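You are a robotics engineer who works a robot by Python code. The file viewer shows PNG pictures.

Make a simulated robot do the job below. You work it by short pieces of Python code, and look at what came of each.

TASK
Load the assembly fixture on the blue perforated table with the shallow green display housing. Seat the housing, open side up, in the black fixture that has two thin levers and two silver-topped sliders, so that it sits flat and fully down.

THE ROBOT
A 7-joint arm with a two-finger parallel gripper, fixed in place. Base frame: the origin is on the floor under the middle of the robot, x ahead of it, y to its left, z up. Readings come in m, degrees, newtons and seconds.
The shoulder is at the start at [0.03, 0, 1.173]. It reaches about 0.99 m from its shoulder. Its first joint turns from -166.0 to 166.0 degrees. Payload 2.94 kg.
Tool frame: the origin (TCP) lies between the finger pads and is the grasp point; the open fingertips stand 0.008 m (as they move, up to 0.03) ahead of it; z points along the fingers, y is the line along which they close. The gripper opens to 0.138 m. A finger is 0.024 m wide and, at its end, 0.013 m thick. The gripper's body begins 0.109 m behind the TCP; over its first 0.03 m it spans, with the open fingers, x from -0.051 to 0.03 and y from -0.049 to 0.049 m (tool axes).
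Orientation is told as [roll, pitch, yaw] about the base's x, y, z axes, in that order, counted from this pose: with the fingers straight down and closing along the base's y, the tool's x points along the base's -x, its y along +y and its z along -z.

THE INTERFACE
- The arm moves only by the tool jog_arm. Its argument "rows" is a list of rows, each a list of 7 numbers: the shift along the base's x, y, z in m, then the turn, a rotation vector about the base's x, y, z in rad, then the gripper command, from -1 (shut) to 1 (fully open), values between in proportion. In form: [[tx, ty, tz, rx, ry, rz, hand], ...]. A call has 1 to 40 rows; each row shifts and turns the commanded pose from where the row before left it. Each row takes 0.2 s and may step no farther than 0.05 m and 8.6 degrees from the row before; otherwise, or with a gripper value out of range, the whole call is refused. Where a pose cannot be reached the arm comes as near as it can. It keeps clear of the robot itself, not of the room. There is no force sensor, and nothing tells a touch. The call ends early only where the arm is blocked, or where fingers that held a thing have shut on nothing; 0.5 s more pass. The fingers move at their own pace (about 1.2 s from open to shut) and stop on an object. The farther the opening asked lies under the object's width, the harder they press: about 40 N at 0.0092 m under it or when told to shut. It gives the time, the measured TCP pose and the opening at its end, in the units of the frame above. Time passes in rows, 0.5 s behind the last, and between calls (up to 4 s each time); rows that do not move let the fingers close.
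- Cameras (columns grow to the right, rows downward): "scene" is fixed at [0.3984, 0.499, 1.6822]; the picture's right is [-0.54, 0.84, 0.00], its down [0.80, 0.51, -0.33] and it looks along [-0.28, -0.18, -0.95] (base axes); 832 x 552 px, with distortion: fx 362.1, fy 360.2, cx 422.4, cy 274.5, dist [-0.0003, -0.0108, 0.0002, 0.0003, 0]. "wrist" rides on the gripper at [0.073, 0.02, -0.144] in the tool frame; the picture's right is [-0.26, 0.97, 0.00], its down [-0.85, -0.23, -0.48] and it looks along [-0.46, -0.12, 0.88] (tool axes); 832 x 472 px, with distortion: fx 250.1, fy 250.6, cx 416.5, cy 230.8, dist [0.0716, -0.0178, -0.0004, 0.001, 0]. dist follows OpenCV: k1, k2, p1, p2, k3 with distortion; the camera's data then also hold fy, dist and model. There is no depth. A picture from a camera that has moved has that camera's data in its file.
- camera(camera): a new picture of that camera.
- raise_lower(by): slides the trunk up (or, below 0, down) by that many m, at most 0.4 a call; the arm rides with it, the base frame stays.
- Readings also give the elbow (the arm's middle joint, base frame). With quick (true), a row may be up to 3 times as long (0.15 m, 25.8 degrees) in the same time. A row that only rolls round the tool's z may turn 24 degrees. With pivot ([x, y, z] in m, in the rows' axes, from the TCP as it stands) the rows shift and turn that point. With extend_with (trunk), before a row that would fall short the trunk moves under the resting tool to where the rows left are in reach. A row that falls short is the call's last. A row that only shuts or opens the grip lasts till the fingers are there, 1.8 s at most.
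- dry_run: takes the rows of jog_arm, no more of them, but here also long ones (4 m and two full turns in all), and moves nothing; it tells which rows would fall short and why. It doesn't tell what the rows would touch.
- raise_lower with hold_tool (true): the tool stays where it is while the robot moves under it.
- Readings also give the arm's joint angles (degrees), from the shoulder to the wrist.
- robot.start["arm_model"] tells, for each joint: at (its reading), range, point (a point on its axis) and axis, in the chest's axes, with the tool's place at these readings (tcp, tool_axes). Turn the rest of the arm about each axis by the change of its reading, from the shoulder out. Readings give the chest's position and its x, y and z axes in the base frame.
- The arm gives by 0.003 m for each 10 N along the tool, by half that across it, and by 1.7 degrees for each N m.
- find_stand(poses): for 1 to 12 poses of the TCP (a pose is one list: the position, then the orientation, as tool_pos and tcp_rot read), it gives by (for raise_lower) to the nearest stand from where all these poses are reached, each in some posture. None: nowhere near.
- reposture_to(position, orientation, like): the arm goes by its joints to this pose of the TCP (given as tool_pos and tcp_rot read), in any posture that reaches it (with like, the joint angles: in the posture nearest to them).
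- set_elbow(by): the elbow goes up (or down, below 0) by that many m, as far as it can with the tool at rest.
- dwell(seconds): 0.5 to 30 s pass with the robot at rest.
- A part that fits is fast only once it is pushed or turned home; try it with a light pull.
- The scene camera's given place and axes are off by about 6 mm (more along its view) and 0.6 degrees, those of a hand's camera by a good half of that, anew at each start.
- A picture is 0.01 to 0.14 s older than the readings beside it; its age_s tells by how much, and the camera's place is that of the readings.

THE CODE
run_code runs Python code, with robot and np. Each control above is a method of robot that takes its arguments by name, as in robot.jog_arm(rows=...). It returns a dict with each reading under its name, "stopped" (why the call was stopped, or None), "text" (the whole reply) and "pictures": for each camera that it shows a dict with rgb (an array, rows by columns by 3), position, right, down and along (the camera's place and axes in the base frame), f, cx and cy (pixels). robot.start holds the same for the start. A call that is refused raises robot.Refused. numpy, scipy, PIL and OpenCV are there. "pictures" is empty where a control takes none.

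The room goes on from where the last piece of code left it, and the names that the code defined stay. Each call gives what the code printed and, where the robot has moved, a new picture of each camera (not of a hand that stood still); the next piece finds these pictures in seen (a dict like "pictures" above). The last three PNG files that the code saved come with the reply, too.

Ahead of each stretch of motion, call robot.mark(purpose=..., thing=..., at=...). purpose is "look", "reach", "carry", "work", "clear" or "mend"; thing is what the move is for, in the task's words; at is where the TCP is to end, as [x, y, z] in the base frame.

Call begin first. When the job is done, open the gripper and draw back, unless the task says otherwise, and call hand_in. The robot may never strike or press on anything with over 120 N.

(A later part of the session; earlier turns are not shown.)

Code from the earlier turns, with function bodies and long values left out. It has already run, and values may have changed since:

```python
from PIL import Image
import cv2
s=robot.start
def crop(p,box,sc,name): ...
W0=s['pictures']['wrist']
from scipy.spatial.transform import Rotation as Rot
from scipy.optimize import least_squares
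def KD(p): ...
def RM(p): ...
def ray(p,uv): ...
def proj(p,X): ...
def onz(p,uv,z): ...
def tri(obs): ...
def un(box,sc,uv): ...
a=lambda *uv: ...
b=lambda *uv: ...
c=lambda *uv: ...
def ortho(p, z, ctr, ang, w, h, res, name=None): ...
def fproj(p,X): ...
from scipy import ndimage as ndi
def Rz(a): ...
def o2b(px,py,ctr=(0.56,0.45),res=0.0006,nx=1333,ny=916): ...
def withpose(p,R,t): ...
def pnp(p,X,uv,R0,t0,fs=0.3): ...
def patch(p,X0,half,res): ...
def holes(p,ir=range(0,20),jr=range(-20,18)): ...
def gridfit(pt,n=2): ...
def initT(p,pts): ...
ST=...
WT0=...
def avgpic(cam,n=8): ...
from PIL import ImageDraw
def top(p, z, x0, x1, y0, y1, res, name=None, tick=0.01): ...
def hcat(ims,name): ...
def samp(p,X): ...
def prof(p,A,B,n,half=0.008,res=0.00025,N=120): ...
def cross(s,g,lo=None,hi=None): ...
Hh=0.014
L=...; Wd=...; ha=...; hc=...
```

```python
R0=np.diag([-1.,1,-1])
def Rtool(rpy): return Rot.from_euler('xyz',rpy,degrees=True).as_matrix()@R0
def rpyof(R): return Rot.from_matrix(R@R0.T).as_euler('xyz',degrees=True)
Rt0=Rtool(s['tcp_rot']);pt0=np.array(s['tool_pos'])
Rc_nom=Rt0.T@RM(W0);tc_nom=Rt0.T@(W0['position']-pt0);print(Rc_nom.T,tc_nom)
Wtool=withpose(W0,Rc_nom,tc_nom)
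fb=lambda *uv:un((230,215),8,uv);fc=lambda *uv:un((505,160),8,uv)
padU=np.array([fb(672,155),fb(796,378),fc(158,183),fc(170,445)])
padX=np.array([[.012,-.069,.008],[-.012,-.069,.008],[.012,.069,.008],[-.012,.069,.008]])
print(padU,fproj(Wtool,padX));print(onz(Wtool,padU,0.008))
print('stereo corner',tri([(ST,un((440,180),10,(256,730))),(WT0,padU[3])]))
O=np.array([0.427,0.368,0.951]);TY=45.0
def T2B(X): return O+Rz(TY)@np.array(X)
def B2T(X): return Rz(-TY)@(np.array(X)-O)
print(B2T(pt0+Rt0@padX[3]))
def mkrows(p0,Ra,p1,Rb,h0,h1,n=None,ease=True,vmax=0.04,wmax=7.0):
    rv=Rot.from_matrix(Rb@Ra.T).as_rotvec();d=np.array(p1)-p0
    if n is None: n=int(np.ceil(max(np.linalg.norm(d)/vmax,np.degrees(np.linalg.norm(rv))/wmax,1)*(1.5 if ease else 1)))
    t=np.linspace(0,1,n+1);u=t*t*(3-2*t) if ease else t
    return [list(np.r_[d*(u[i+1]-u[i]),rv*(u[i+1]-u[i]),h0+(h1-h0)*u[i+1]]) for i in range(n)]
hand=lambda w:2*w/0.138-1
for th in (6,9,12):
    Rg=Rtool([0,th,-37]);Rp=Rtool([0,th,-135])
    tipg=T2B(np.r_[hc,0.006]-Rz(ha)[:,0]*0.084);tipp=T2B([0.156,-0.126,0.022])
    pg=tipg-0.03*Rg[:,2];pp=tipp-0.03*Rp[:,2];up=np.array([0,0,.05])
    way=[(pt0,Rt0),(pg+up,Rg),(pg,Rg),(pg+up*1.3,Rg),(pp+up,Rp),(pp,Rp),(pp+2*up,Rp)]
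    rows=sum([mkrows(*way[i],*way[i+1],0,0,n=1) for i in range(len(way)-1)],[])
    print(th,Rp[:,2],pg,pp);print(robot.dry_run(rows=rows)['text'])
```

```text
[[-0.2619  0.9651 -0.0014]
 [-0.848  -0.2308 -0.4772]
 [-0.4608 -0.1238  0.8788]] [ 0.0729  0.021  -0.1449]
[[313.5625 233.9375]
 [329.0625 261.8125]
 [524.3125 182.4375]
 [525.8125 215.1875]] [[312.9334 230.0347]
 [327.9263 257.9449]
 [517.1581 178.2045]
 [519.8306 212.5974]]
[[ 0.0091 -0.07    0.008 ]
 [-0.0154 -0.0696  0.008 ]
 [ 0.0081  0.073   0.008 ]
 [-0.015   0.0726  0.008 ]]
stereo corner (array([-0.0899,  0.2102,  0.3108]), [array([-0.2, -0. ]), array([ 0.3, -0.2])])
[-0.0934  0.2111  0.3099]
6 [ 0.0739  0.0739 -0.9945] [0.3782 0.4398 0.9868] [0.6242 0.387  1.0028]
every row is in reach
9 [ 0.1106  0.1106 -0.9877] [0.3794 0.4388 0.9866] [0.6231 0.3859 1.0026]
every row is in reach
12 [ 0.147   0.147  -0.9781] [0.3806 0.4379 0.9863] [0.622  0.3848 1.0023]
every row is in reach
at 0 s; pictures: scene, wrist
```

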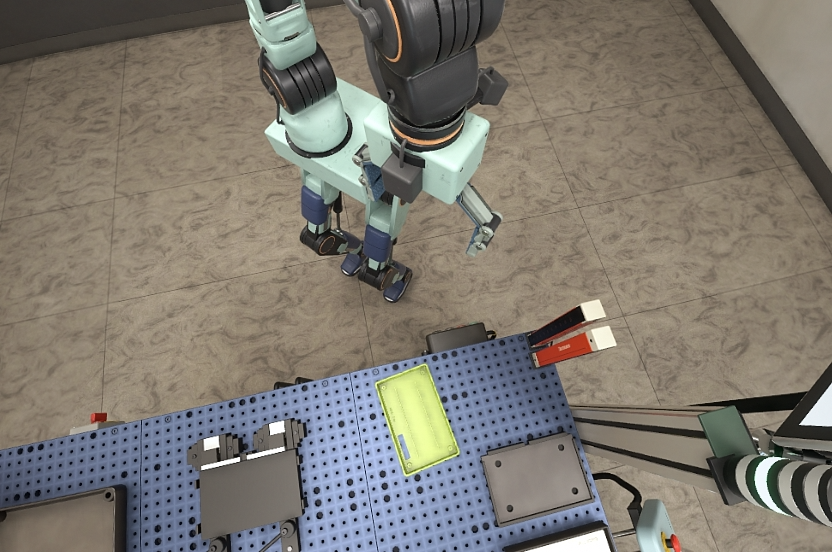

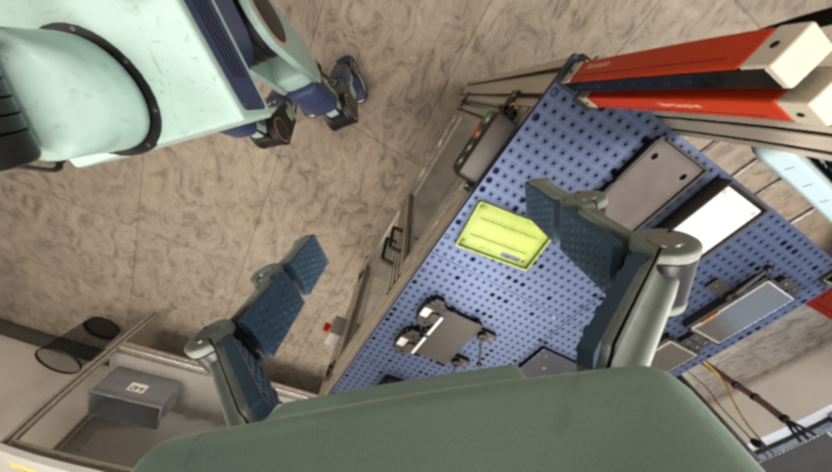

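```python
am=s['arm_model']
def fk(q,chest=np.array([0,0,1.1735])):
    R=np.eye(3);t=np.zeros(3)
    for i in range(7):
        ax=np.array(am['axis'][i]);ax=ax/np.linalg.norm(ax);P=np.array(am['point'][i])
        Ri=Rot.from_rotvec(ax*np.radians(q[i]-am['at'][i])).as_matrix()
        t=t+R@(P-Ri@P);R=R@Ri
    return chest+t+R@np.array(am['tcp']),R@np.array(am['tool_axes']).T
def ik(q,p,R):
    q=np.array(q,float)
    for _ in range(40):
        p0,Ra=fk(q);e=np.r_[p-p0,0.3*Rot.from_matrix(R@Ra.T).as_rotvec()]
        if np.linalg.norm(e)<1e-5:break
        J=np.zeros((6,7))
        for i in range(7):
            d=q.copy();d[i]+=.01;p1,R1=fk(d);J[:,i]=np.r_[p1-p0,0.3*Rot.from_matrix(R1@Ra.T).as_rotvec()]/.01
        dq=np.linalg.pinv(J)@e;q+=dq/max(1,abs(dq).max()/8)
    return q
for th in (3,5,7,9):
    Rg=Rtool([0,th,-37]);Rp=Rtool([0,th,-135]);pg=tipg-0.03*Rg[:,2];pp=tipp-0.03*Rp[:,2]
    way=[(pt0,Rt0),(pg+up,Rg),(pg,Rg),(pg+up*1.3,Rg),(pp+up,Rp),(pp,Rp),(pp+2*up,Rp)]
    q=np.array(am['at']);p,R=pt0.copy(),Rt0
    for i in range(len(way)-1):
        for r in mkrows(*way[i],*way[i+1],0,0,n=8):
            p=p+r[:3];R=Rot.from_rotvec(r[3:6]).as_matrix()@R;q=ik(q,p,R)
        if i in(1,3,4):print(th,i,q.round(1))
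```

```text
3 1 [-58.1  39.8 -11.5  85.5  12.5  56.1  79.1]
3 3 [-36.6  71.4 -30.1  14.9  29.3  92.7 164.2]
3 4 [-40.2  69.  -30.2  29.6  29.2  82.2 160.7]
5 1 [-56.9  39.9 -11.4  85.4  14.7  56.5  76.9]
5 3 [-40.8  64.5 -31.7  30.8  30.   83.9 160.1]
5 4 [-42.4  65.4 -31.3  37.9  30.4  76.7 158.2]
7 1 [-55.7  40.1 -11.2  85.3  16.9  57.1  74.6]
7 3 [-43.   61.1 -32.8  38.8  31.1  78.7 157.7]
7 4 [-44.   62.7 -32.2  44.3  31.8  72.2 156. ]
9 1 [-54.5  40.4 -11.   85.1  19.1  57.7  72.4]
9 3 [-44.7  58.5 -33.7  45.   32.2  74.2 155.6]
9 4 [-45.4  60.5 -32.9  49.7  33.1  68.1 154. ]
at 0 s; pictures: none, as the robot has not moved
```

```python
TH=6.0
Rg=Rtool([0,TH,-37]);pg=tipg-0.03*Rg[:,2]
cmd={'p':pt0.copy(),'R':Rt0.copy(),'h':1.0}
def run(rows,**k):
    r=robot.jog_arm(rows=[[float(x) for x in w] for w in rows],**k)
    for w in rows: cmd['p']=cmd['p']+np.array(w[:3]);cmd['R']=Rot.from_rotvec(w[3:6]).as_matrix()@cmd['R'];cmd['h']=w[6]
    print(r['text']);print('stopped',r['stopped'],'cmd',cmd['p'],rpyof(cmd['R']));return r
robot.mark(purpose='reach',thing='green display housing',at=[float(x) for x in pg])
r1=run(mkrows(cmd['p'],cmd['R'],pg+[0,0,0.04],Rg,1.0,hand(0.028),n=12))
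```

```text
clock: 2.9
tool_pos: [0.38, 0.4397, 1.026]
tcp_rot: [-0.1, 6.0, -37.1]
opening: 0.0279
joint angles: [-55.6, 37.1, -10.2, 83.0, 13.8, 61.7, 77.7]
elbow: [0.1701, 0.1974, 1.4413]
joints allow a turn about the tool's z of: [120.0, -290.0]
trunk travel left (down, up): [-0.394, 0.06]
chest position: [0.0006, 0.0003, 1.1741]
chest axes: [[1.0, 0.0, -0.0002], [0.0, 1.0, -0.0001], [0.0002, 0.0001, 1.0]]
stopped None cmd [0.3782 0.4398 1.0268] [  0.   6. -37.]
at 3 s; pictures: scene, wrist
```

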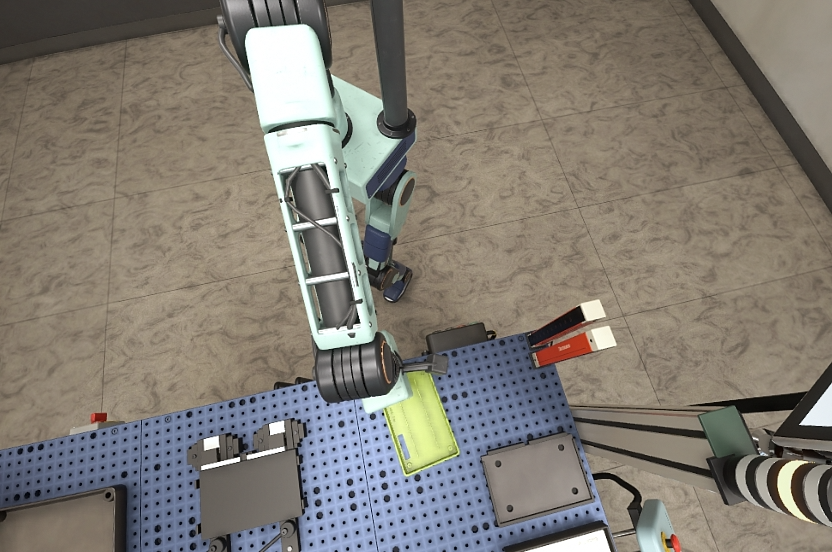

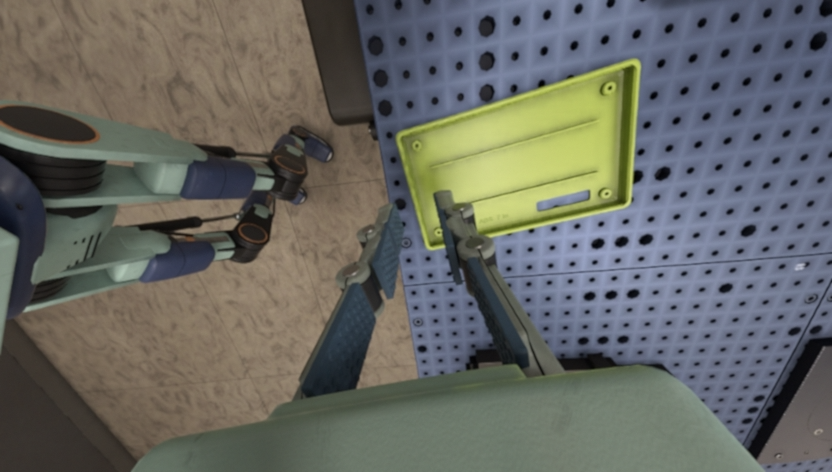

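```python
def holes(p,ir=range(0,20),jr=range(-20,18)):
    Xs=[];U=[]
    for i in ir:
        for j in jr:
            X0=np.array([i*.02,j*.02,0]);cur=X0.copy();ok=True
            for it in range(3):
                im,gx,gy=patch(p,cur,0.009,0.0005)
                if im is None: ok=False;break
                r=np.hypot(gx,gy);ring=(r>0.0072)&(r<0.009)
                if ((im[...,2]-im[...,0])[ring].min()<10) or ((im[...,2]-im[...,1])[ring].min()<8) or im[...,2][ring].min()<0.72*np.median(im[...,2][ring]) or np.median(im[...,2][ring])<70: ok=False;break
                g=im[...,2];bg=np.median(g[ring]);mn=g[r<0.006].min()
                if mn>0.7*bg: ok=False;break
                w=np.clip(bg-0.4*(bg-mn)-g,0,None)*(r<0.0072)
                cur=cur+np.array([(w*gx).sum(),(w*gy).sum(),0])/w.sum()
            if ok and np.linalg.norm(cur-X0)<0.007: Xs.append(X0);U.append(fproj(p,cur)[0])
    return np.array(Xs),np.array(U)
def wristview(n=8):
    w=avgpic('wrist',n)
    wt=gridfit(withpose(w,Rz(-TY)@RM(w),B2T(w['position'])),3)
    wt['Rt']=RM(w)@Rc_nom.T;wt['pt']=w['position']-wt['Rt']@tc_nom;wt['raw']=(RM(w),w['position'].copy())
    print('tool from cam reading',wt['pt'],rpyof(wt['Rt']))
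    R=RM(w)@RM(wt).T;print('table',Rot.from_matrix(R).as_euler('xyz',degrees=True),w['position']-R@wt['position'])
    return wt
rr=robot.camera(camera='wrist');print(rr['text'])
WT1=wristview()
crop(WT1,(340,40,660,310),4,'a.png');crop(WT1,(360,170,500,300),8,'b.png')
hcat([top(p,0.014,-0.01,0.21,0.02,0.18,0.00022) for p in(ST,WT1)],'c.png')
```

```text
taken
wrist noise 3.5869799656798778
holes 204 kept 201 med err 0.064 cam [0.031  0.1436 0.2252]
tool from cam reading [0.3781 0.4404 1.0267] [ -0.2703   6.0122 -37.0516]
table [-0.1414 -0.0748 44.8946] [0.4254 0.3685 0.9534]
at 3 s; pictures: a.png, b.png, c.png
```

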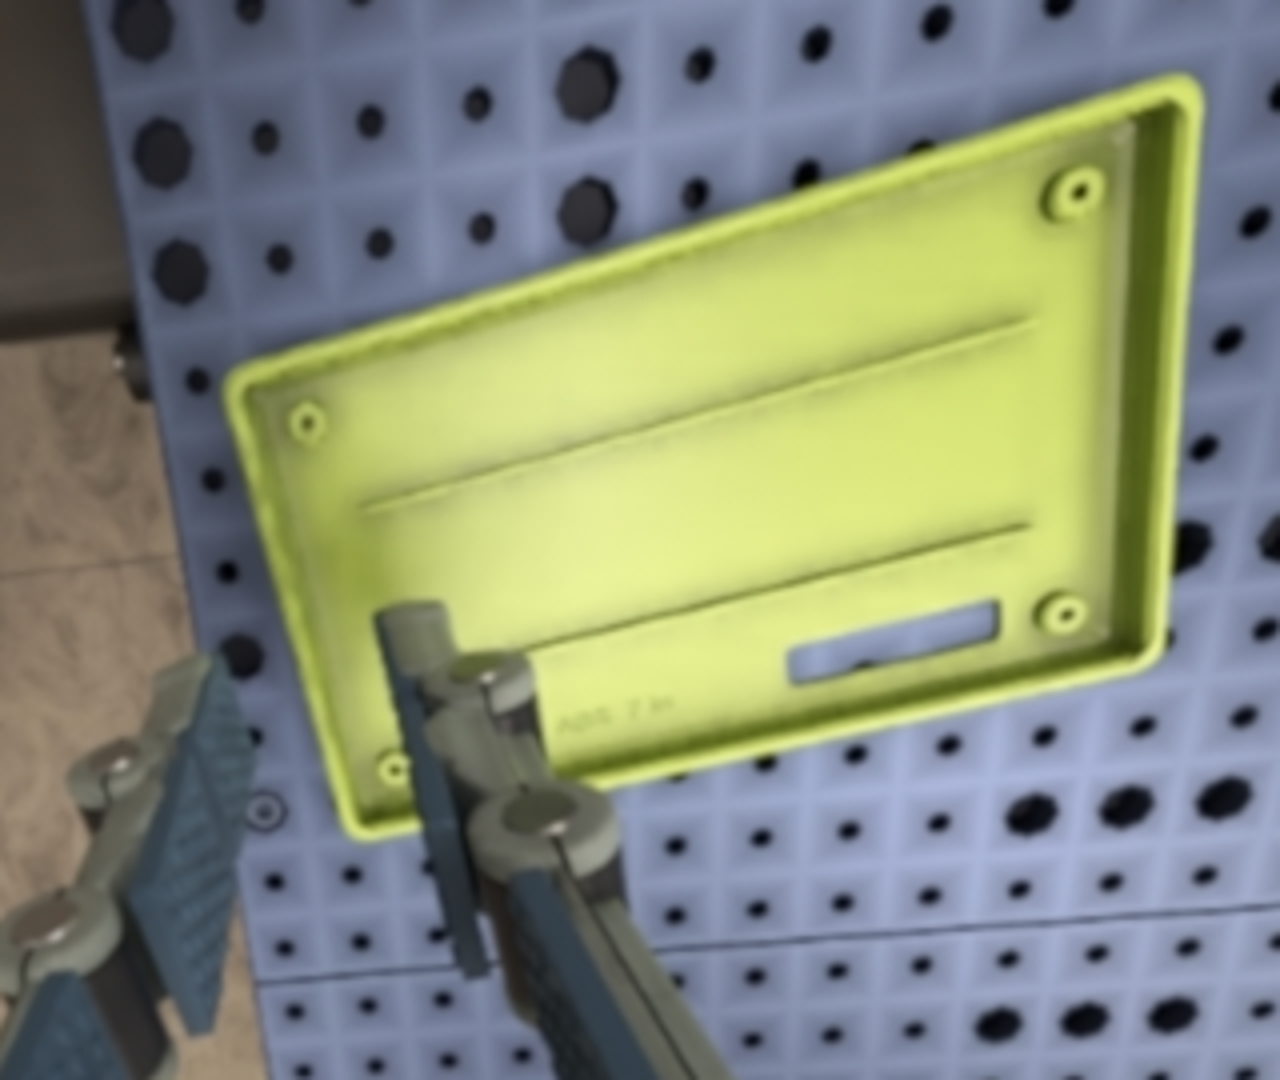

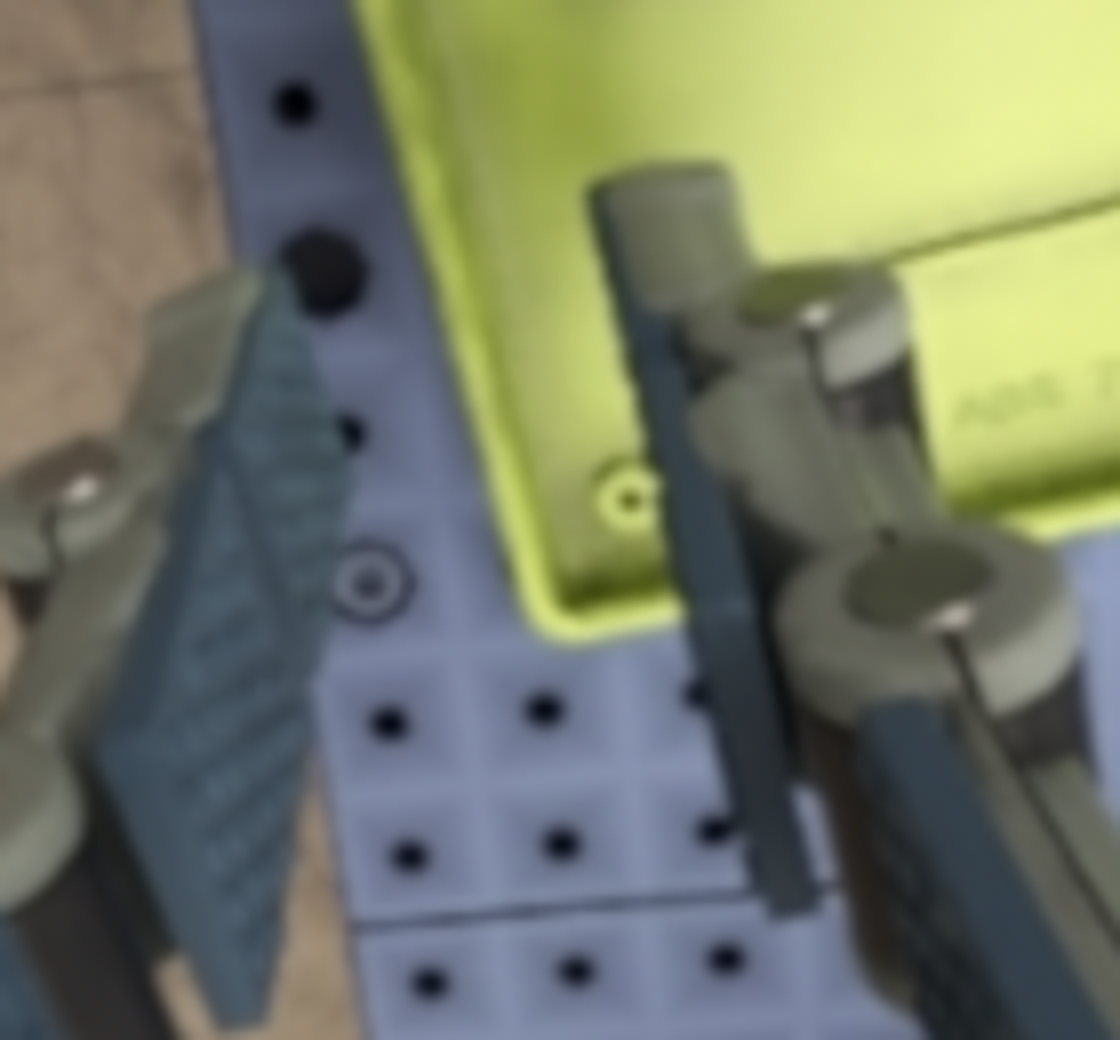

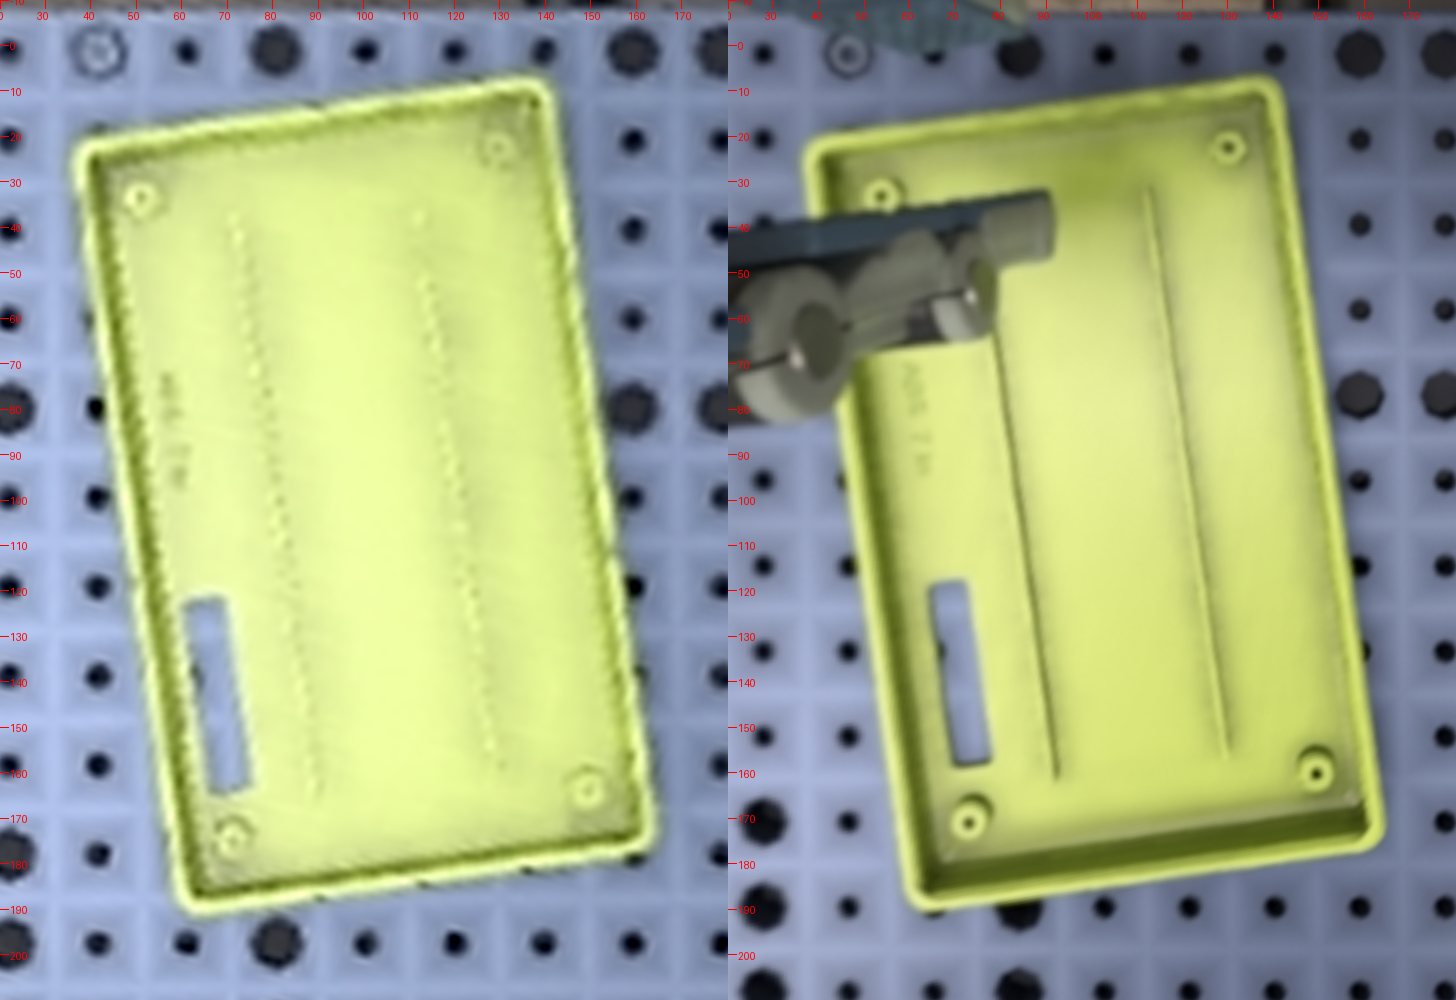

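```python
def darkspot(p,X0,rad=0.002,ch=1):
    cur=np.array(X0,float)
    for it in range(6):
        im,gx,gy=patch(p,cur,rad,rad/12);r=np.hypot(gx,gy);g=im[...,:2].mean(-1)
        bg=np.median(g[(r>0.85*rad)&(r<rad)]);mn=g[r<rad*.8].min();w=np.clip(bg-0.35*(bg-mn)-g,0,None)*(r<rad)
        cur=cur+np.array([(w*gx).sum(),(w*gy).sum(),0])/w.sum()
    return fproj(p,cur)[0]
tp=lambda px,py,z=0.014:np.array([-0.01+py*.00022,0.02+px*.00022,z])
bs=[(141,197),(498,148),(587,790),(232,838)];bw=[(881,196),(1228,147),(1316,773),(969,823)]
boss=[];bossU=[]
for u,v in zip(bs,bw):
    us=fproj(ST,tp(*u))[0];uw=darkspot(WT1,tp(v[0]-728,v[1]));X,e=tri([(ST,us),(WT1,uw)]);boss.append(X);bossU.append(uw);print(X,e)
bossU=np.array(bossU)
for z in (0.006,0.007,0.008):
    Xb=onz(WT1,bossU,z);print(z,Xb.mean(0),((Xb-Xb.mean(0))@Rz(ha)).round(4).tolist())
print('slot',tri([(ST,fproj(ST,tp(217,695))[0]),(WT1,fproj(WT1,tp(960-728,673))[0])]))
e1=Rz(ha)[:,0];e2=Rz(ha)[:,1]
for Hh in (0.013,):
  C=np.r_[hc,Hh]
  for nm,n,tg,d,t0,t1 in(('far',e1,e2,.0855,-.04,.04),('near',-e1,e2,.0855,-.04,.04),('left',e2,e1,.0525,-.07,.07),('right',-e2,e1,.0525,-.01,.07)):
    for pn,p in(('S',ST),('W1',WT1)):
        s_,P=prof(p,C+n*d+tg*t0,C+n*d+tg*t1,n,half=0.006,res=.0005);Y=P.mean(0)@[.299,.587,.114]
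        print(nm,pn,Y.round().astype(int))
```

```text
[0.0331 0.0504 0.0066] [array([0. , 0.1]), array([-0.1,  0. ])]
[0.0221 0.1296 0.0085] [array([-0., -0.]), array([ 0., -0.])]
[0.1648 0.1495 0.0066] [array([ 0., -0.]), array([-0. ,  0.1])]
[0.1753 0.0707 0.0075] [array([0., 0.]), array([-0. ,  0.1])]
0.006 [0.0992 0.0999 0.006 ] [[-0.0722, -0.04, 0.0], [-0.0723, 0.0401, 0.0], [0.0722, 0.04, -0.0], [0.0723, -0.0401, 0.0]]
0.007 [0.0989 0.1001 0.007 ] [[-0.0719, -0.0398, 0.0], [-0.0719, 0.0399, 0.0], [0.0719, 0.0399, -0.0], [0.0719, -0.0399, 0.0]]
0.008 [0.0985 0.1003 0.008 ] [[-0.0716, -0.0396, 0.0], [-0.0716, 0.0397, 0.0], [0.0716, 0.0397, -0.0], [0.0716, -0.0398, 0.0]]
slot (array([0.1441, 0.0669, 0.0021]), [array([0., 0.]), array([-0.,  0.])])
far S [193 184 171 154 139 132 137 152 175 200 219 228 225 211 192 174 162 155 153 152 152 151 150 149 147]
far W1 [ 80  81  83  85  91 106 127 145 158 172 190 203 203 186 157 129 112 106 104 103 102 102 102 102 102]
near S [183 177 172 168 167 169 175 184 197 209 217 219 212 199 182 167 155 148 146 146 146 147 147 147 146]
near W1 [143 140 138 137 136 136 140 146 154 161 164 163 156 143 126 109  96  88  85  85  85  86  87  87  87]
left S [203 198 192 186 180 176 177 182 191 202 209 209 201 185 166 148 133 123 118 116 117 118 120 121 123]
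left W1 [176 173 169 165 162 159 160 166 178 191 201 203 193 174 150 125 105  95  95  98 101 103 106 109 111]
right S [186 172 159 147 139 135 140 152 172 194 213 224 224 216 204 192 182 175 172 171 170 169 167 165 163]
right W1 [106  99  95  94 100 113 132 153 174 193 208 217 217 208 192 176 162 153 149 148 147 146 146 146 146]
at 3 s; pictures: none, as the robot has not moved
```

```python
WT0['Rt'],WT0['pt']=Rt0,pt0
print('fk0',fk(s['joint angles'],np.array(s['chest position']))[0],'fk1',fk(r1['joint angles'],np.array(r1['chest position']))[0],rpyof(fk(r1['joint angles'])[1]))
tcN=np.array([0.073,0.02,-0.144])
pb=lambda *uv:un((360,170),8,uv)
pad1U=np.array([pb(288,257),pb(352,470),pb(586,188)])
views=[(WT0,[(pt0,Rt0),fk(s['joint angles'],np.array(s['chest position']))]),(WT1,[(np.array(r1['tool_pos']),Rtool(r1['tcp_rot'])),(cmd['p'].copy(),cmd['R'].copy()),fk(r1['joint angles'],np.array(r1['chest position']))])]
def calib(views,show=True):
    def unpack(x): return Rot.from_rotvec(x[:3]).as_matrix()@Rc_nom,tcN+x[3:6],x[6:9],x[9]
    def f(x):
        Rc,tc,O_,yaw=unpack(x);res=[x[:3]/np.radians(.35),x[3:6]/.0035]
        for w,poses in views:
            Rt=Rz(yaw)@RM(w)@Rc.T;pt=O_+Rz(yaw)@w['position']-Rt@tc
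            for p,R in poses: res+=[(pt-p)/.0009,Rot.from_matrix(Rt@R.T).as_rotvec()/np.radians(.12)]
        wt=withpose(W0,Rc,tc)
        X=padX.copy();X[:,1]+=np.sign(X[:,1])*x[11];X[:,2]+=x[12]
        res+=[((fproj(wt,X)-padU)/.6).ravel(),[x[11]/.0005,x[12]/.0005]]
        h=0.014+x[11];X=np.array([[.012,-h,x[10]],[-.012,-h,x[10]],[.012,h,x[10]]]);res+=[((fproj(wt,X)-pad1U)/.6).ravel()]
        return np.concatenate(res)
    x0=np.r_[np.zeros(6),O,45,0.029,0,0];r=least_squares(f,x0,x_scale=np.r_[[.01]*9,1,.01,.01,.01])
    sd=np.sqrt(np.diag(np.linalg.inv(r.jac.T@r.jac)))
    if show: print('rot',np.degrees(r.x[:3]),'dt',r.x[3:6],'O',r.x[6:10],'tip',r.x[10:],'\nsd',sd,'cost',r.cost,len(r.fun))
    return unpack(r.x)+(r.x[10],)
Rc,tc,O,TY,ztip=calib(views)
def toolT(w): Rt=RM(w)@Rc.T;return w['position']-Rt@tc,Rt
p_,R_=toolT(WT1);print('tool in table',p_,rpyof(R_),'tip',p_+R_[:,2]*ztip,'want',np.r_[hc,0]-e1*0.0848)
```

```text
fk0 [0.2006 0.3836 1.2689] fk1 [0.379  0.4413 1.0277] [ -0.0621   6.0285 -37.0164]
rot [ 0.2446  0.1325 -0.1159] dt [ 0.0009 -0.0005  0.0032] O [ 0.4236  0.3677  0.9497 45.0182] tip [ 0.0308  0.0003 -0.0001] 
sd [0.0009 0.0009 0.0023 0.0004 0.0003 0.0008 0.0005 0.0005 0.0009 0.1355 0.001  0.0003 0.0005] cost 16.03200708321247 52
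tool in table [0.0195 0.0828 0.0774] [ -0.0926   6.0298 -82.068 ] tip [0.0191 0.086  0.0467] want [0.015  0.0883 0.    ]
at 3 s; pictures: none, as the robot has not moved
```

```python
dT=np.r_[hc,0.0045]-e1*0.0848-(p_+R_[:,2]*ztip);goal=cmd['p']+Rz(TY)@dT;print(dT,goal)
robot.mark(purpose='reach',thing='green display housing',at=[float(x) for x in goal])
r2=run(mkrows(cmd['p'],cmd['R'],goal,Rg,cmd['h'],cmd['h'],n=5))
WT2=wristview()
def poses(r): return [(np.array(r['tool_pos']),Rtool(r['tcp_rot'])),(cmd['p'].copy(),cmd['R'].copy()),fk(r['joint angles'],np.array(r['chest position']))]
views.append((WT2,poses(r2)));Rc,tc,O,TY,ztip=calib(views)
p_,R_=toolT(WT2);print('tool in table',p_,rpyof(R_),'tip',p_+R_[:,2]*ztip)
crop(WT2,(340,20,740,320),3.5,'a.png')
```

```text
[-0.0041  0.0023 -0.0422] [0.3736 0.4385 0.9846]
clock: 4.4
tool_pos: [0.3751, 0.439, 0.9831]
tcp_rot: [0.0, 6.0, -37.0]
opening: 0.0279
joint angles: [-55.4, 39.7, -9.5, 86.2, 14.5, 55.9, 76.7]
elbow: [0.1815, 0.2057, 1.4306]
joints allow a turn about the tool's z of: [120.0, -300.0]
trunk travel left (down, up): [-0.394, 0.06]
chest position: [0.0004, 0.0002, 1.1741]
chest axes: [[1.0, 0.0, 0.0], [0.0, 1.0, 0.0], [0.0, 0.0, 1.0]]
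stopped None cmd [0.3736 0.4385 0.9846] [  0.   6. -37.]
wrist noise 6.417726825301985
holes 134 kept 133 med err 0.062 cam [0.0261 0.1456 0.1826]
tool from cam reading [0.3728 0.4381 0.9833] [ -0.0692   6.0349 -37.0116]
table [-0.1128 -0.2227 44.8263] [0.4247 0.368  0.9526]
rot [ 0.2583  0.1564 -0.1305] dt [ 0.0008 -0.0005  0.0032] O [ 0.4238  0.3679  0.9494 45.0216] tip [ 0.0308  0.0002 -0.0001] 
sd [0.0007 0.0007 0.0022 0.0004 0.0003 0.0008 0.0004 0.0004 0.0009 0.1289 0.001  0.0003 0.0005] cost 19.52283396568441 70
tool in table [0.0149 0.0849 0.0349] [ -0.0304   6.0214 -81.9905] tip [0.0144 0.0881 0.0043]
at 4 s; pictures: scene, wrist, a.png
```

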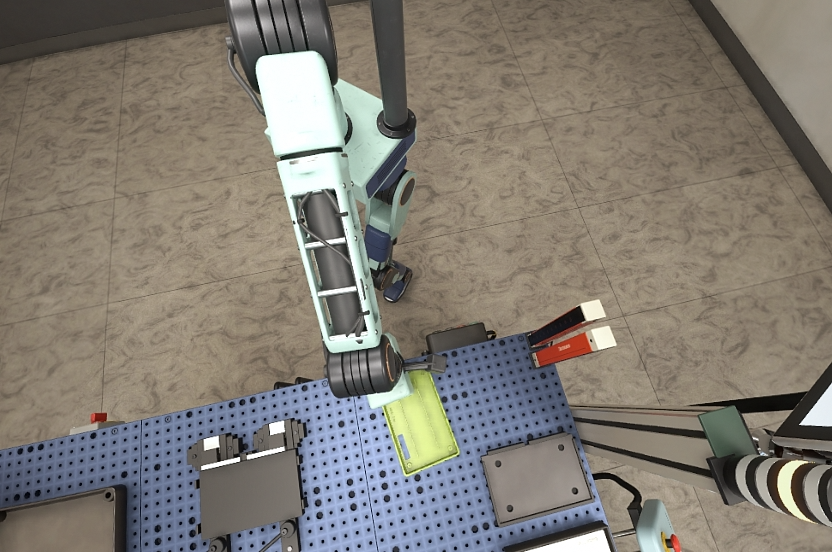

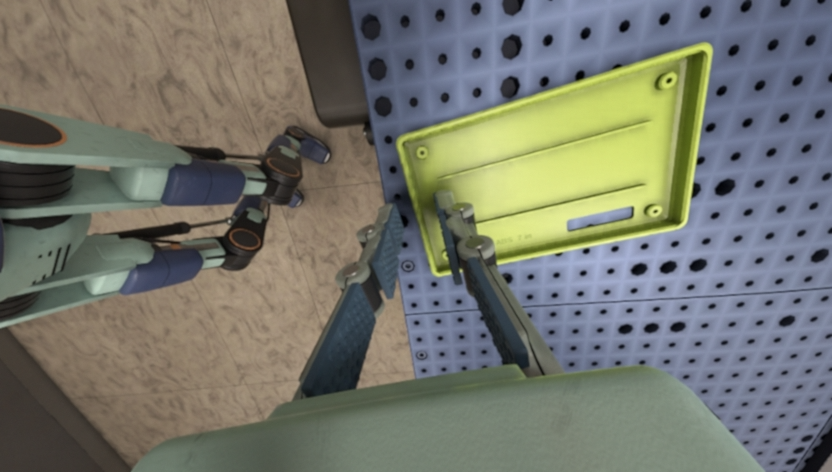

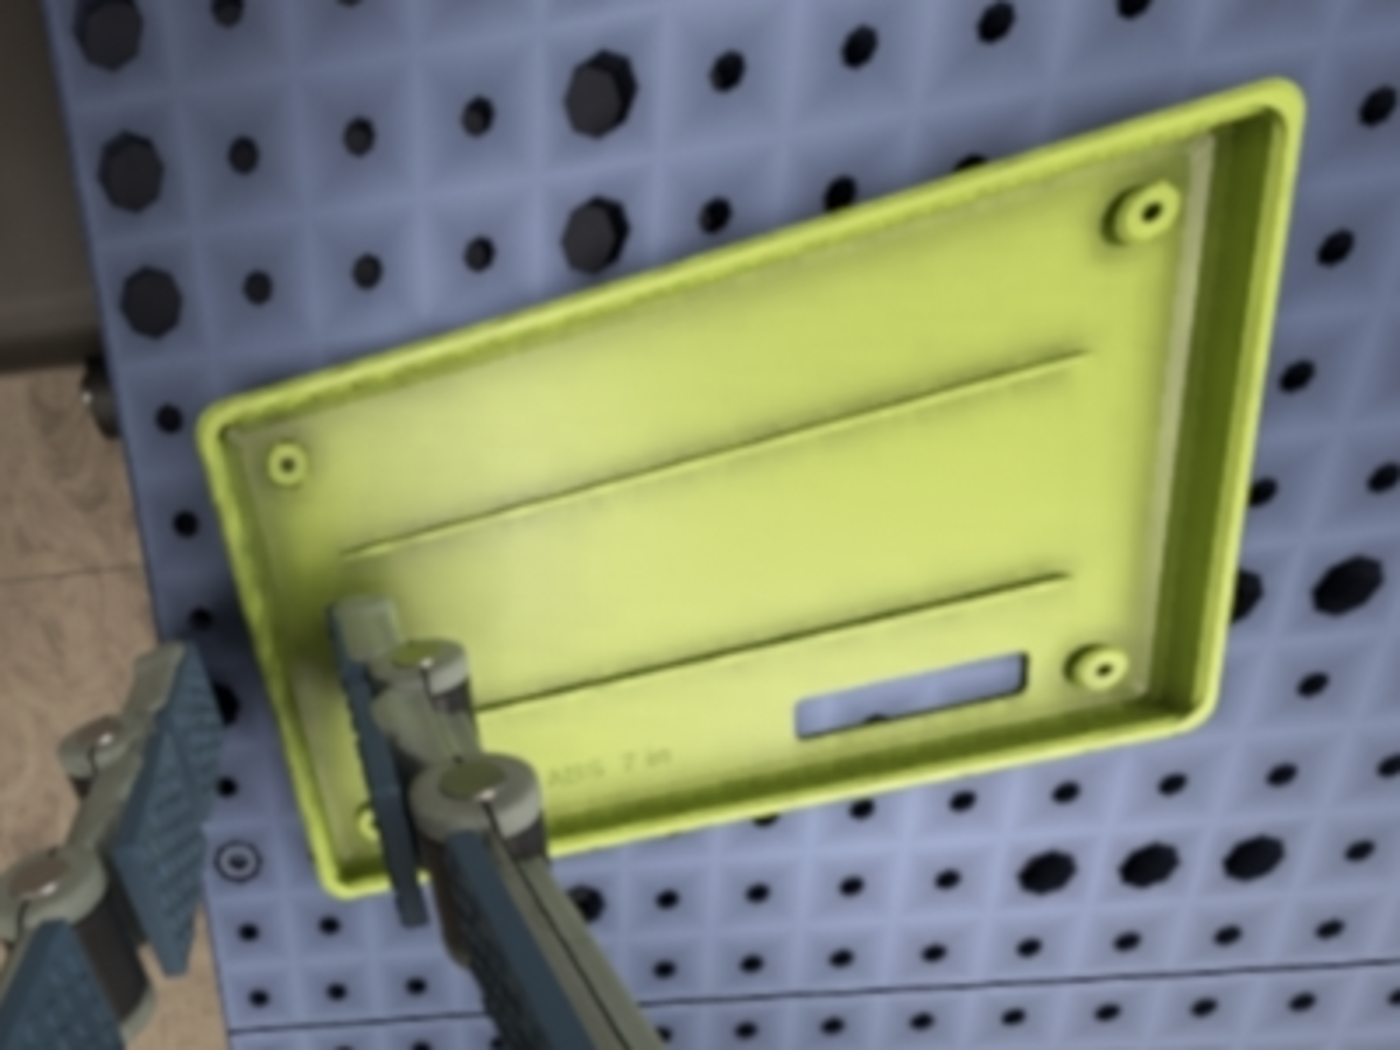

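```python
r3=run([[0,0,0,0,0,0,-1.0]])
WT3=wristview();p_,R_=toolT(WT3);print('tool in table',p_,rpyof(R_),'tip',p_+R_[:,2]*ztip)
crop(WT3,(340,20,740,320),3.5,'a.png')
```

```text
clock: 5.1
tool_pos: [0.375, 0.439, 0.9829]
tcp_rot: [0.0, 6.0, -37.0]
opening: 0.0039
joint angles: [-55.4, 39.7, -9.5, 86.3, 14.5, 55.9, 76.7]
elbow: [0.1815, 0.2057, 1.4306]
joints allow a turn about the tool's z of: [120.0, -300.0]
trunk travel left (down, up): [-0.394, 0.06]
chest position: [0.0004, 0.0002, 1.1741]
chest axes: [[1.0, 0.0, 0.0], [0.0, 1.0, 0.0], [0.0, 0.0, 1.0]]
stopped None cmd [0.3736 0.4385 0.9846] [  0.   6. -37.]
wrist noise 6.5906146555109775
holes 130 kept 129 med err 0.069 cam [0.0261 0.1457 0.1824]
tool from cam reading [0.3727 0.438  0.983 ] [ -0.0766   6.0307 -37.0071]
table [-0.115  -0.2158 44.8306] [0.4247 0.368  0.9525]
tool in table [0.0148 0.0849 0.0347] [ -0.0306   6.0183 -81.9894] tip [0.0144 0.0881 0.0041]
at 5 s; pictures: scene, wrist, a.png
```

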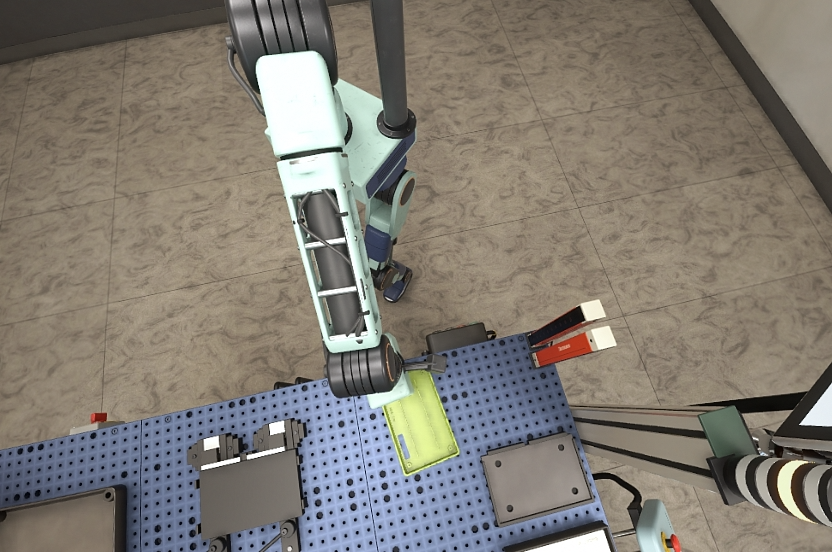

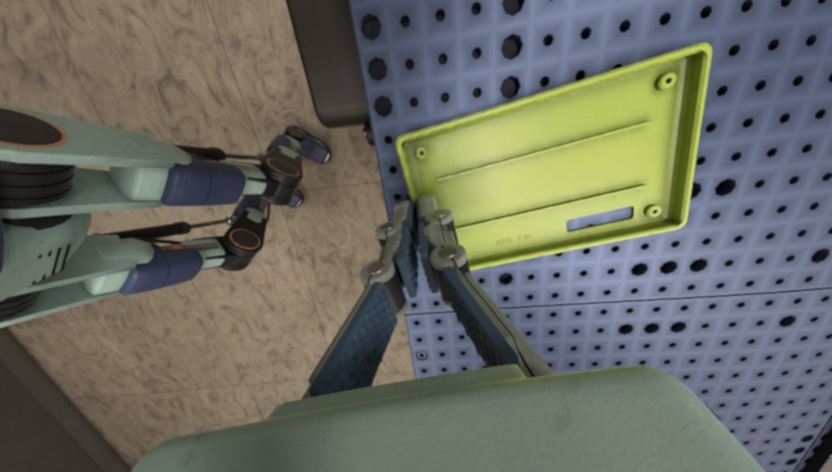

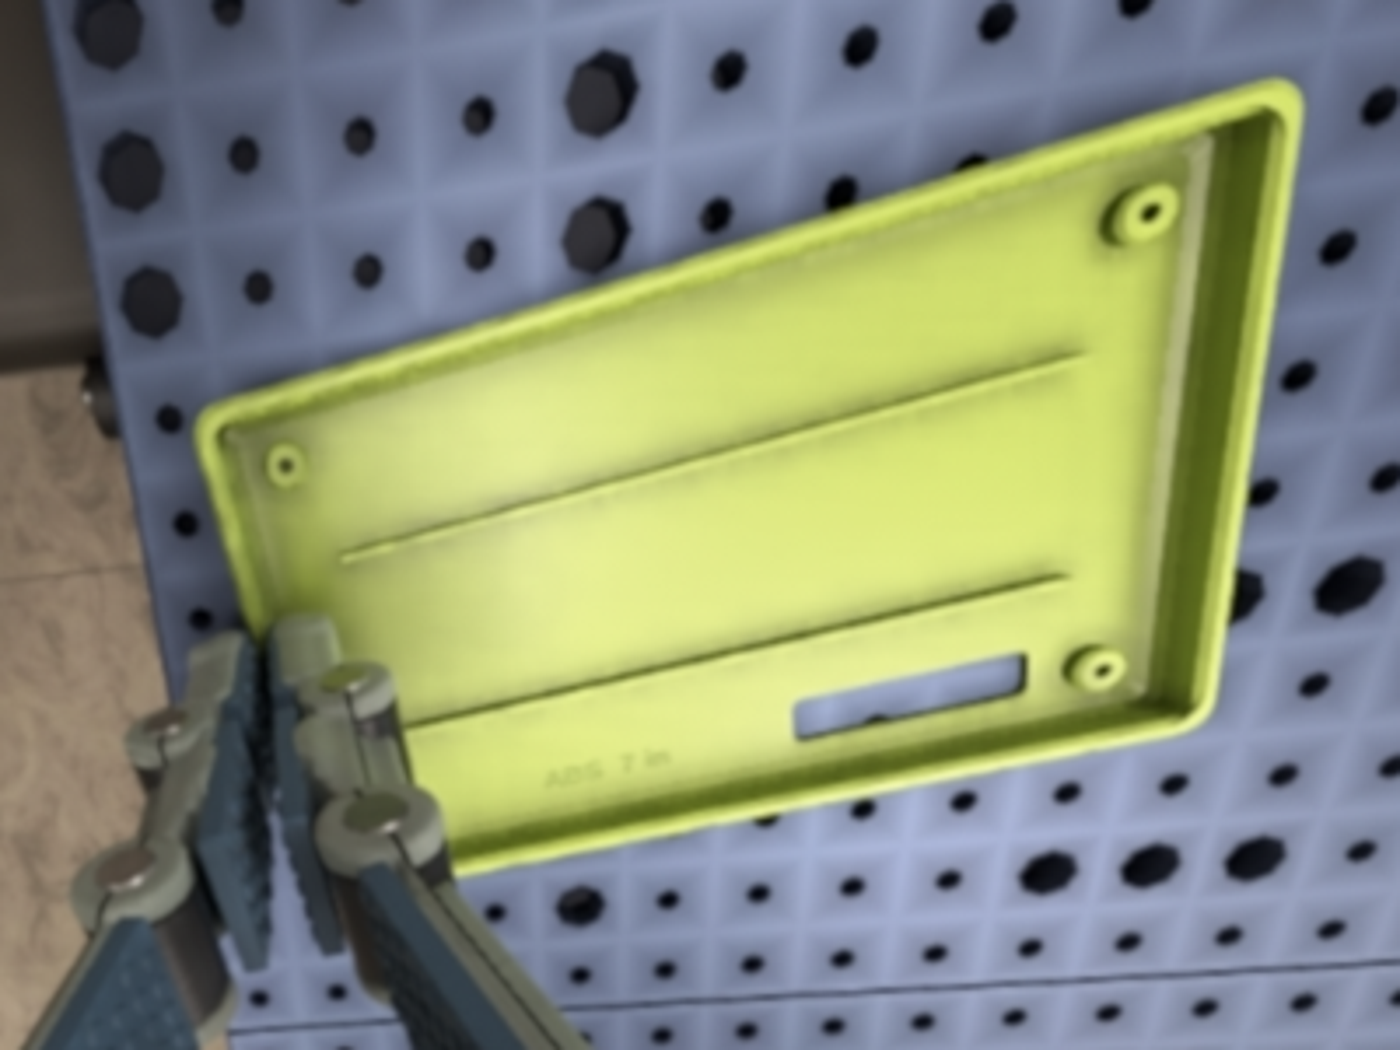

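```python
pG,RG=toolT(WT3)
def camAt(p,R): return withpose(WT3,R@Rc,p+R@tc)
fix=np.array([[.102,-.297,.016],[.210,-.297,.016],[.210,-.123,.016],[.102,-.123,.016]])
pP=np.array([0.156-0.0032,-0.1252,pG[2]])
ims=[]
for fr,fa,h in((0.0,0.0,.07),(0.15,0.15,.07),(0.3,0.3,.07),(0.45,0.45,.07),(0.3,0.3,.10),(0.25,0.45,.08)):
    p=pG+(pP-pG)*fr+[0,0,h];R=Rz(-98*fa)@RG;cm=camAt(p,R)
    im=Image.fromarray(WT3['rgb']);d=ImageDraw.Draw(im);uv=fproj(cm,fix);d.polygon([tuple(x) for x in uv],outline='red');d.text((10,10),str((fr,fa,h,cm['position'].round(3))),fill='white');ims.append(im)
o=Image.new('RGB',(1664,1416))
for k,im in enumerate(ims):o.paste(im,((k%2)*832,(k//2)*472))
o.save('a.png')
```

```text
at 5 s; pictures: a.png
```

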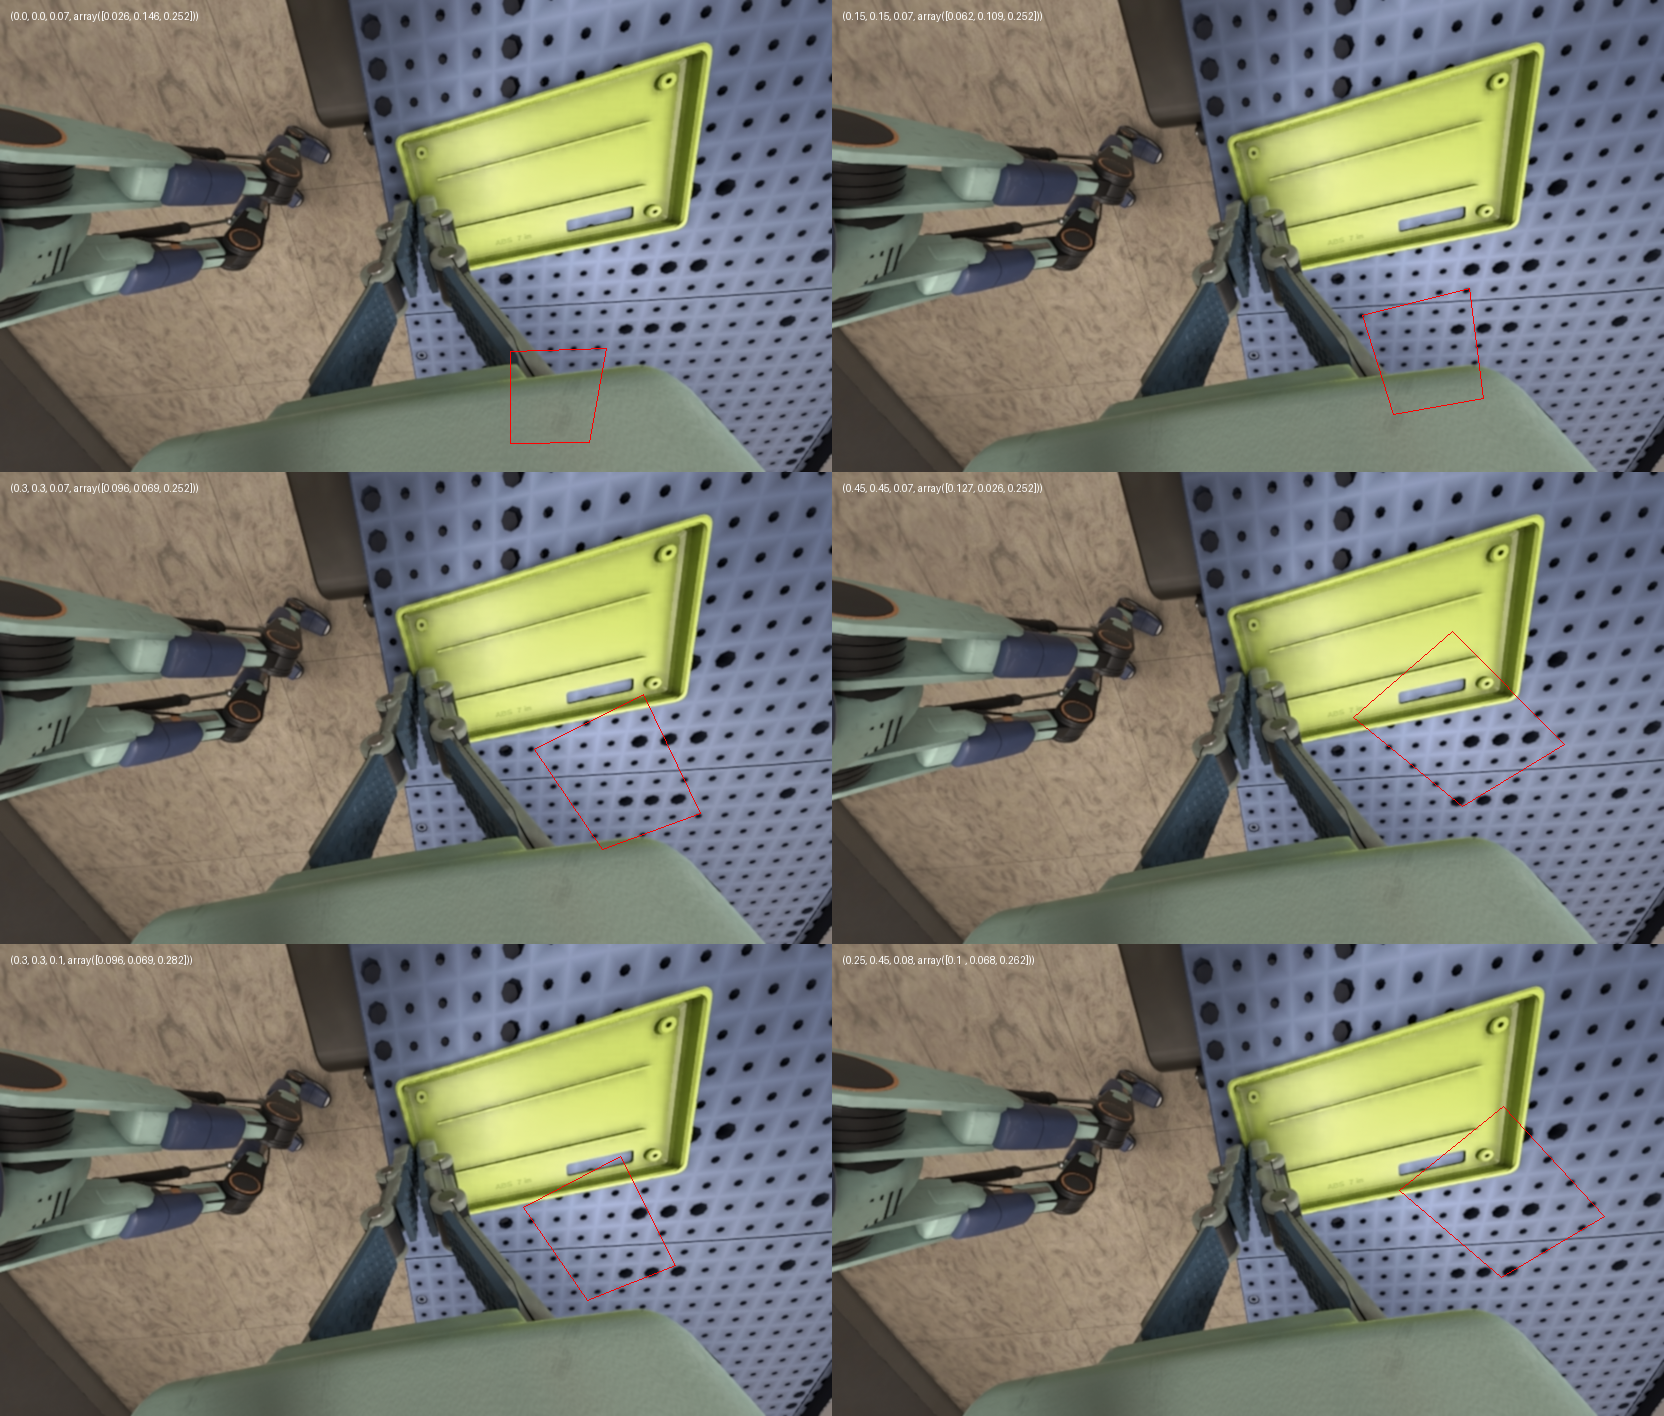

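```python
def sm(t): t=np.clip(t,0,1);return t*t*(3-2*t)
def pathrows(fn,n):
    rows=[];p,R=cmd['p'].copy(),cmd['R'].copy()
    for t in np.linspace(0,1,n+1)[1:]:
        p1,R1,h=fn(t);rows.append(list(np.r_[p1-p,Rot.from_matrix(R1@R.T).as_rotvec(),h]));p,R=p1,R1
    return rows
pa,Ra=cmd['p'].copy(),cmd['R'].copy();dB=Rz(TY)@(pP-pG)
def fn(t):
    u=0.3*sm((t-0.25)/0.75);return pa+dB*u+[0,0,0.07*sm(t/0.85)],Rz(-98*u)@Ra,-1.0
robot.mark(purpose='carry',thing='green display housing',at=[float(x) for x in pa+dB+[0,0,0.016]])
r4=run(pathrows(fn,11))
WT4=wristview(12);views.append((WT4,poses(r4)));Rc,tc,O,TY,ztip=calib(views)
S4=dict(ST);S4['rgb']=avgpic('scene',3)['rgb']
crop(WT4,(470,190,790,400),4.5,'a.png');crop(WT4,(340,20,740,320),3.5,'b.png')
```

```text
clock: 7.6
tool_pos: [0.4496, 0.4237, 1.054]
tcp_rot: [-0.2, 6.0, -66.2]
opening: 0.0039
joint angles: [-54.1, 39.9, -18.7, 74.8, 19.3, 66.5, 98.3]
elbow: [0.188, 0.1997, 1.4304]
joints allow a turn about the tool's z of: [90.0, -310.0]
trunk travel left (down, up): [-0.394, 0.06]
chest position: [0.0004, 0.0001, 1.174]
chest axes: [[1.0, 0.0, 0.0], [0.0, 1.0, 0.0001], [0.0, -0.0001, 1.0]]
stopped None cmd [0.4475 0.4232 1.0546] [  0.    6.  -66.4]
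wrist noise 6.849224544029555
holes 130 kept 129 med err 0.092 cam [0.0964 0.0685 0.2529]
tool from cam reading [0.4473 0.4219 1.0543] [ -0.232    6.1317 -66.3168]
table [-0.0735 -0.1256 44.825 ] [0.4247 0.3664 0.953 ]
rot [ 0.2654  0.1587 -0.167 ] dt [ 0.0008 -0.0005  0.0033] O [ 0.4239  0.368   0.9493 45.0495] tip [ 0.0307  0.0002 -0.0001] 
sd [0.0006 0.0006 0.002  0.0004 0.0002 0.0008 0.0004 0.0004 0.0009 0.1187 0.001  0.0003 0.0005] cost 23.99458531763894 88
scene noise 0.532131357779045
at 8 s; pictures: scene, wrist, a.png, b.png
```

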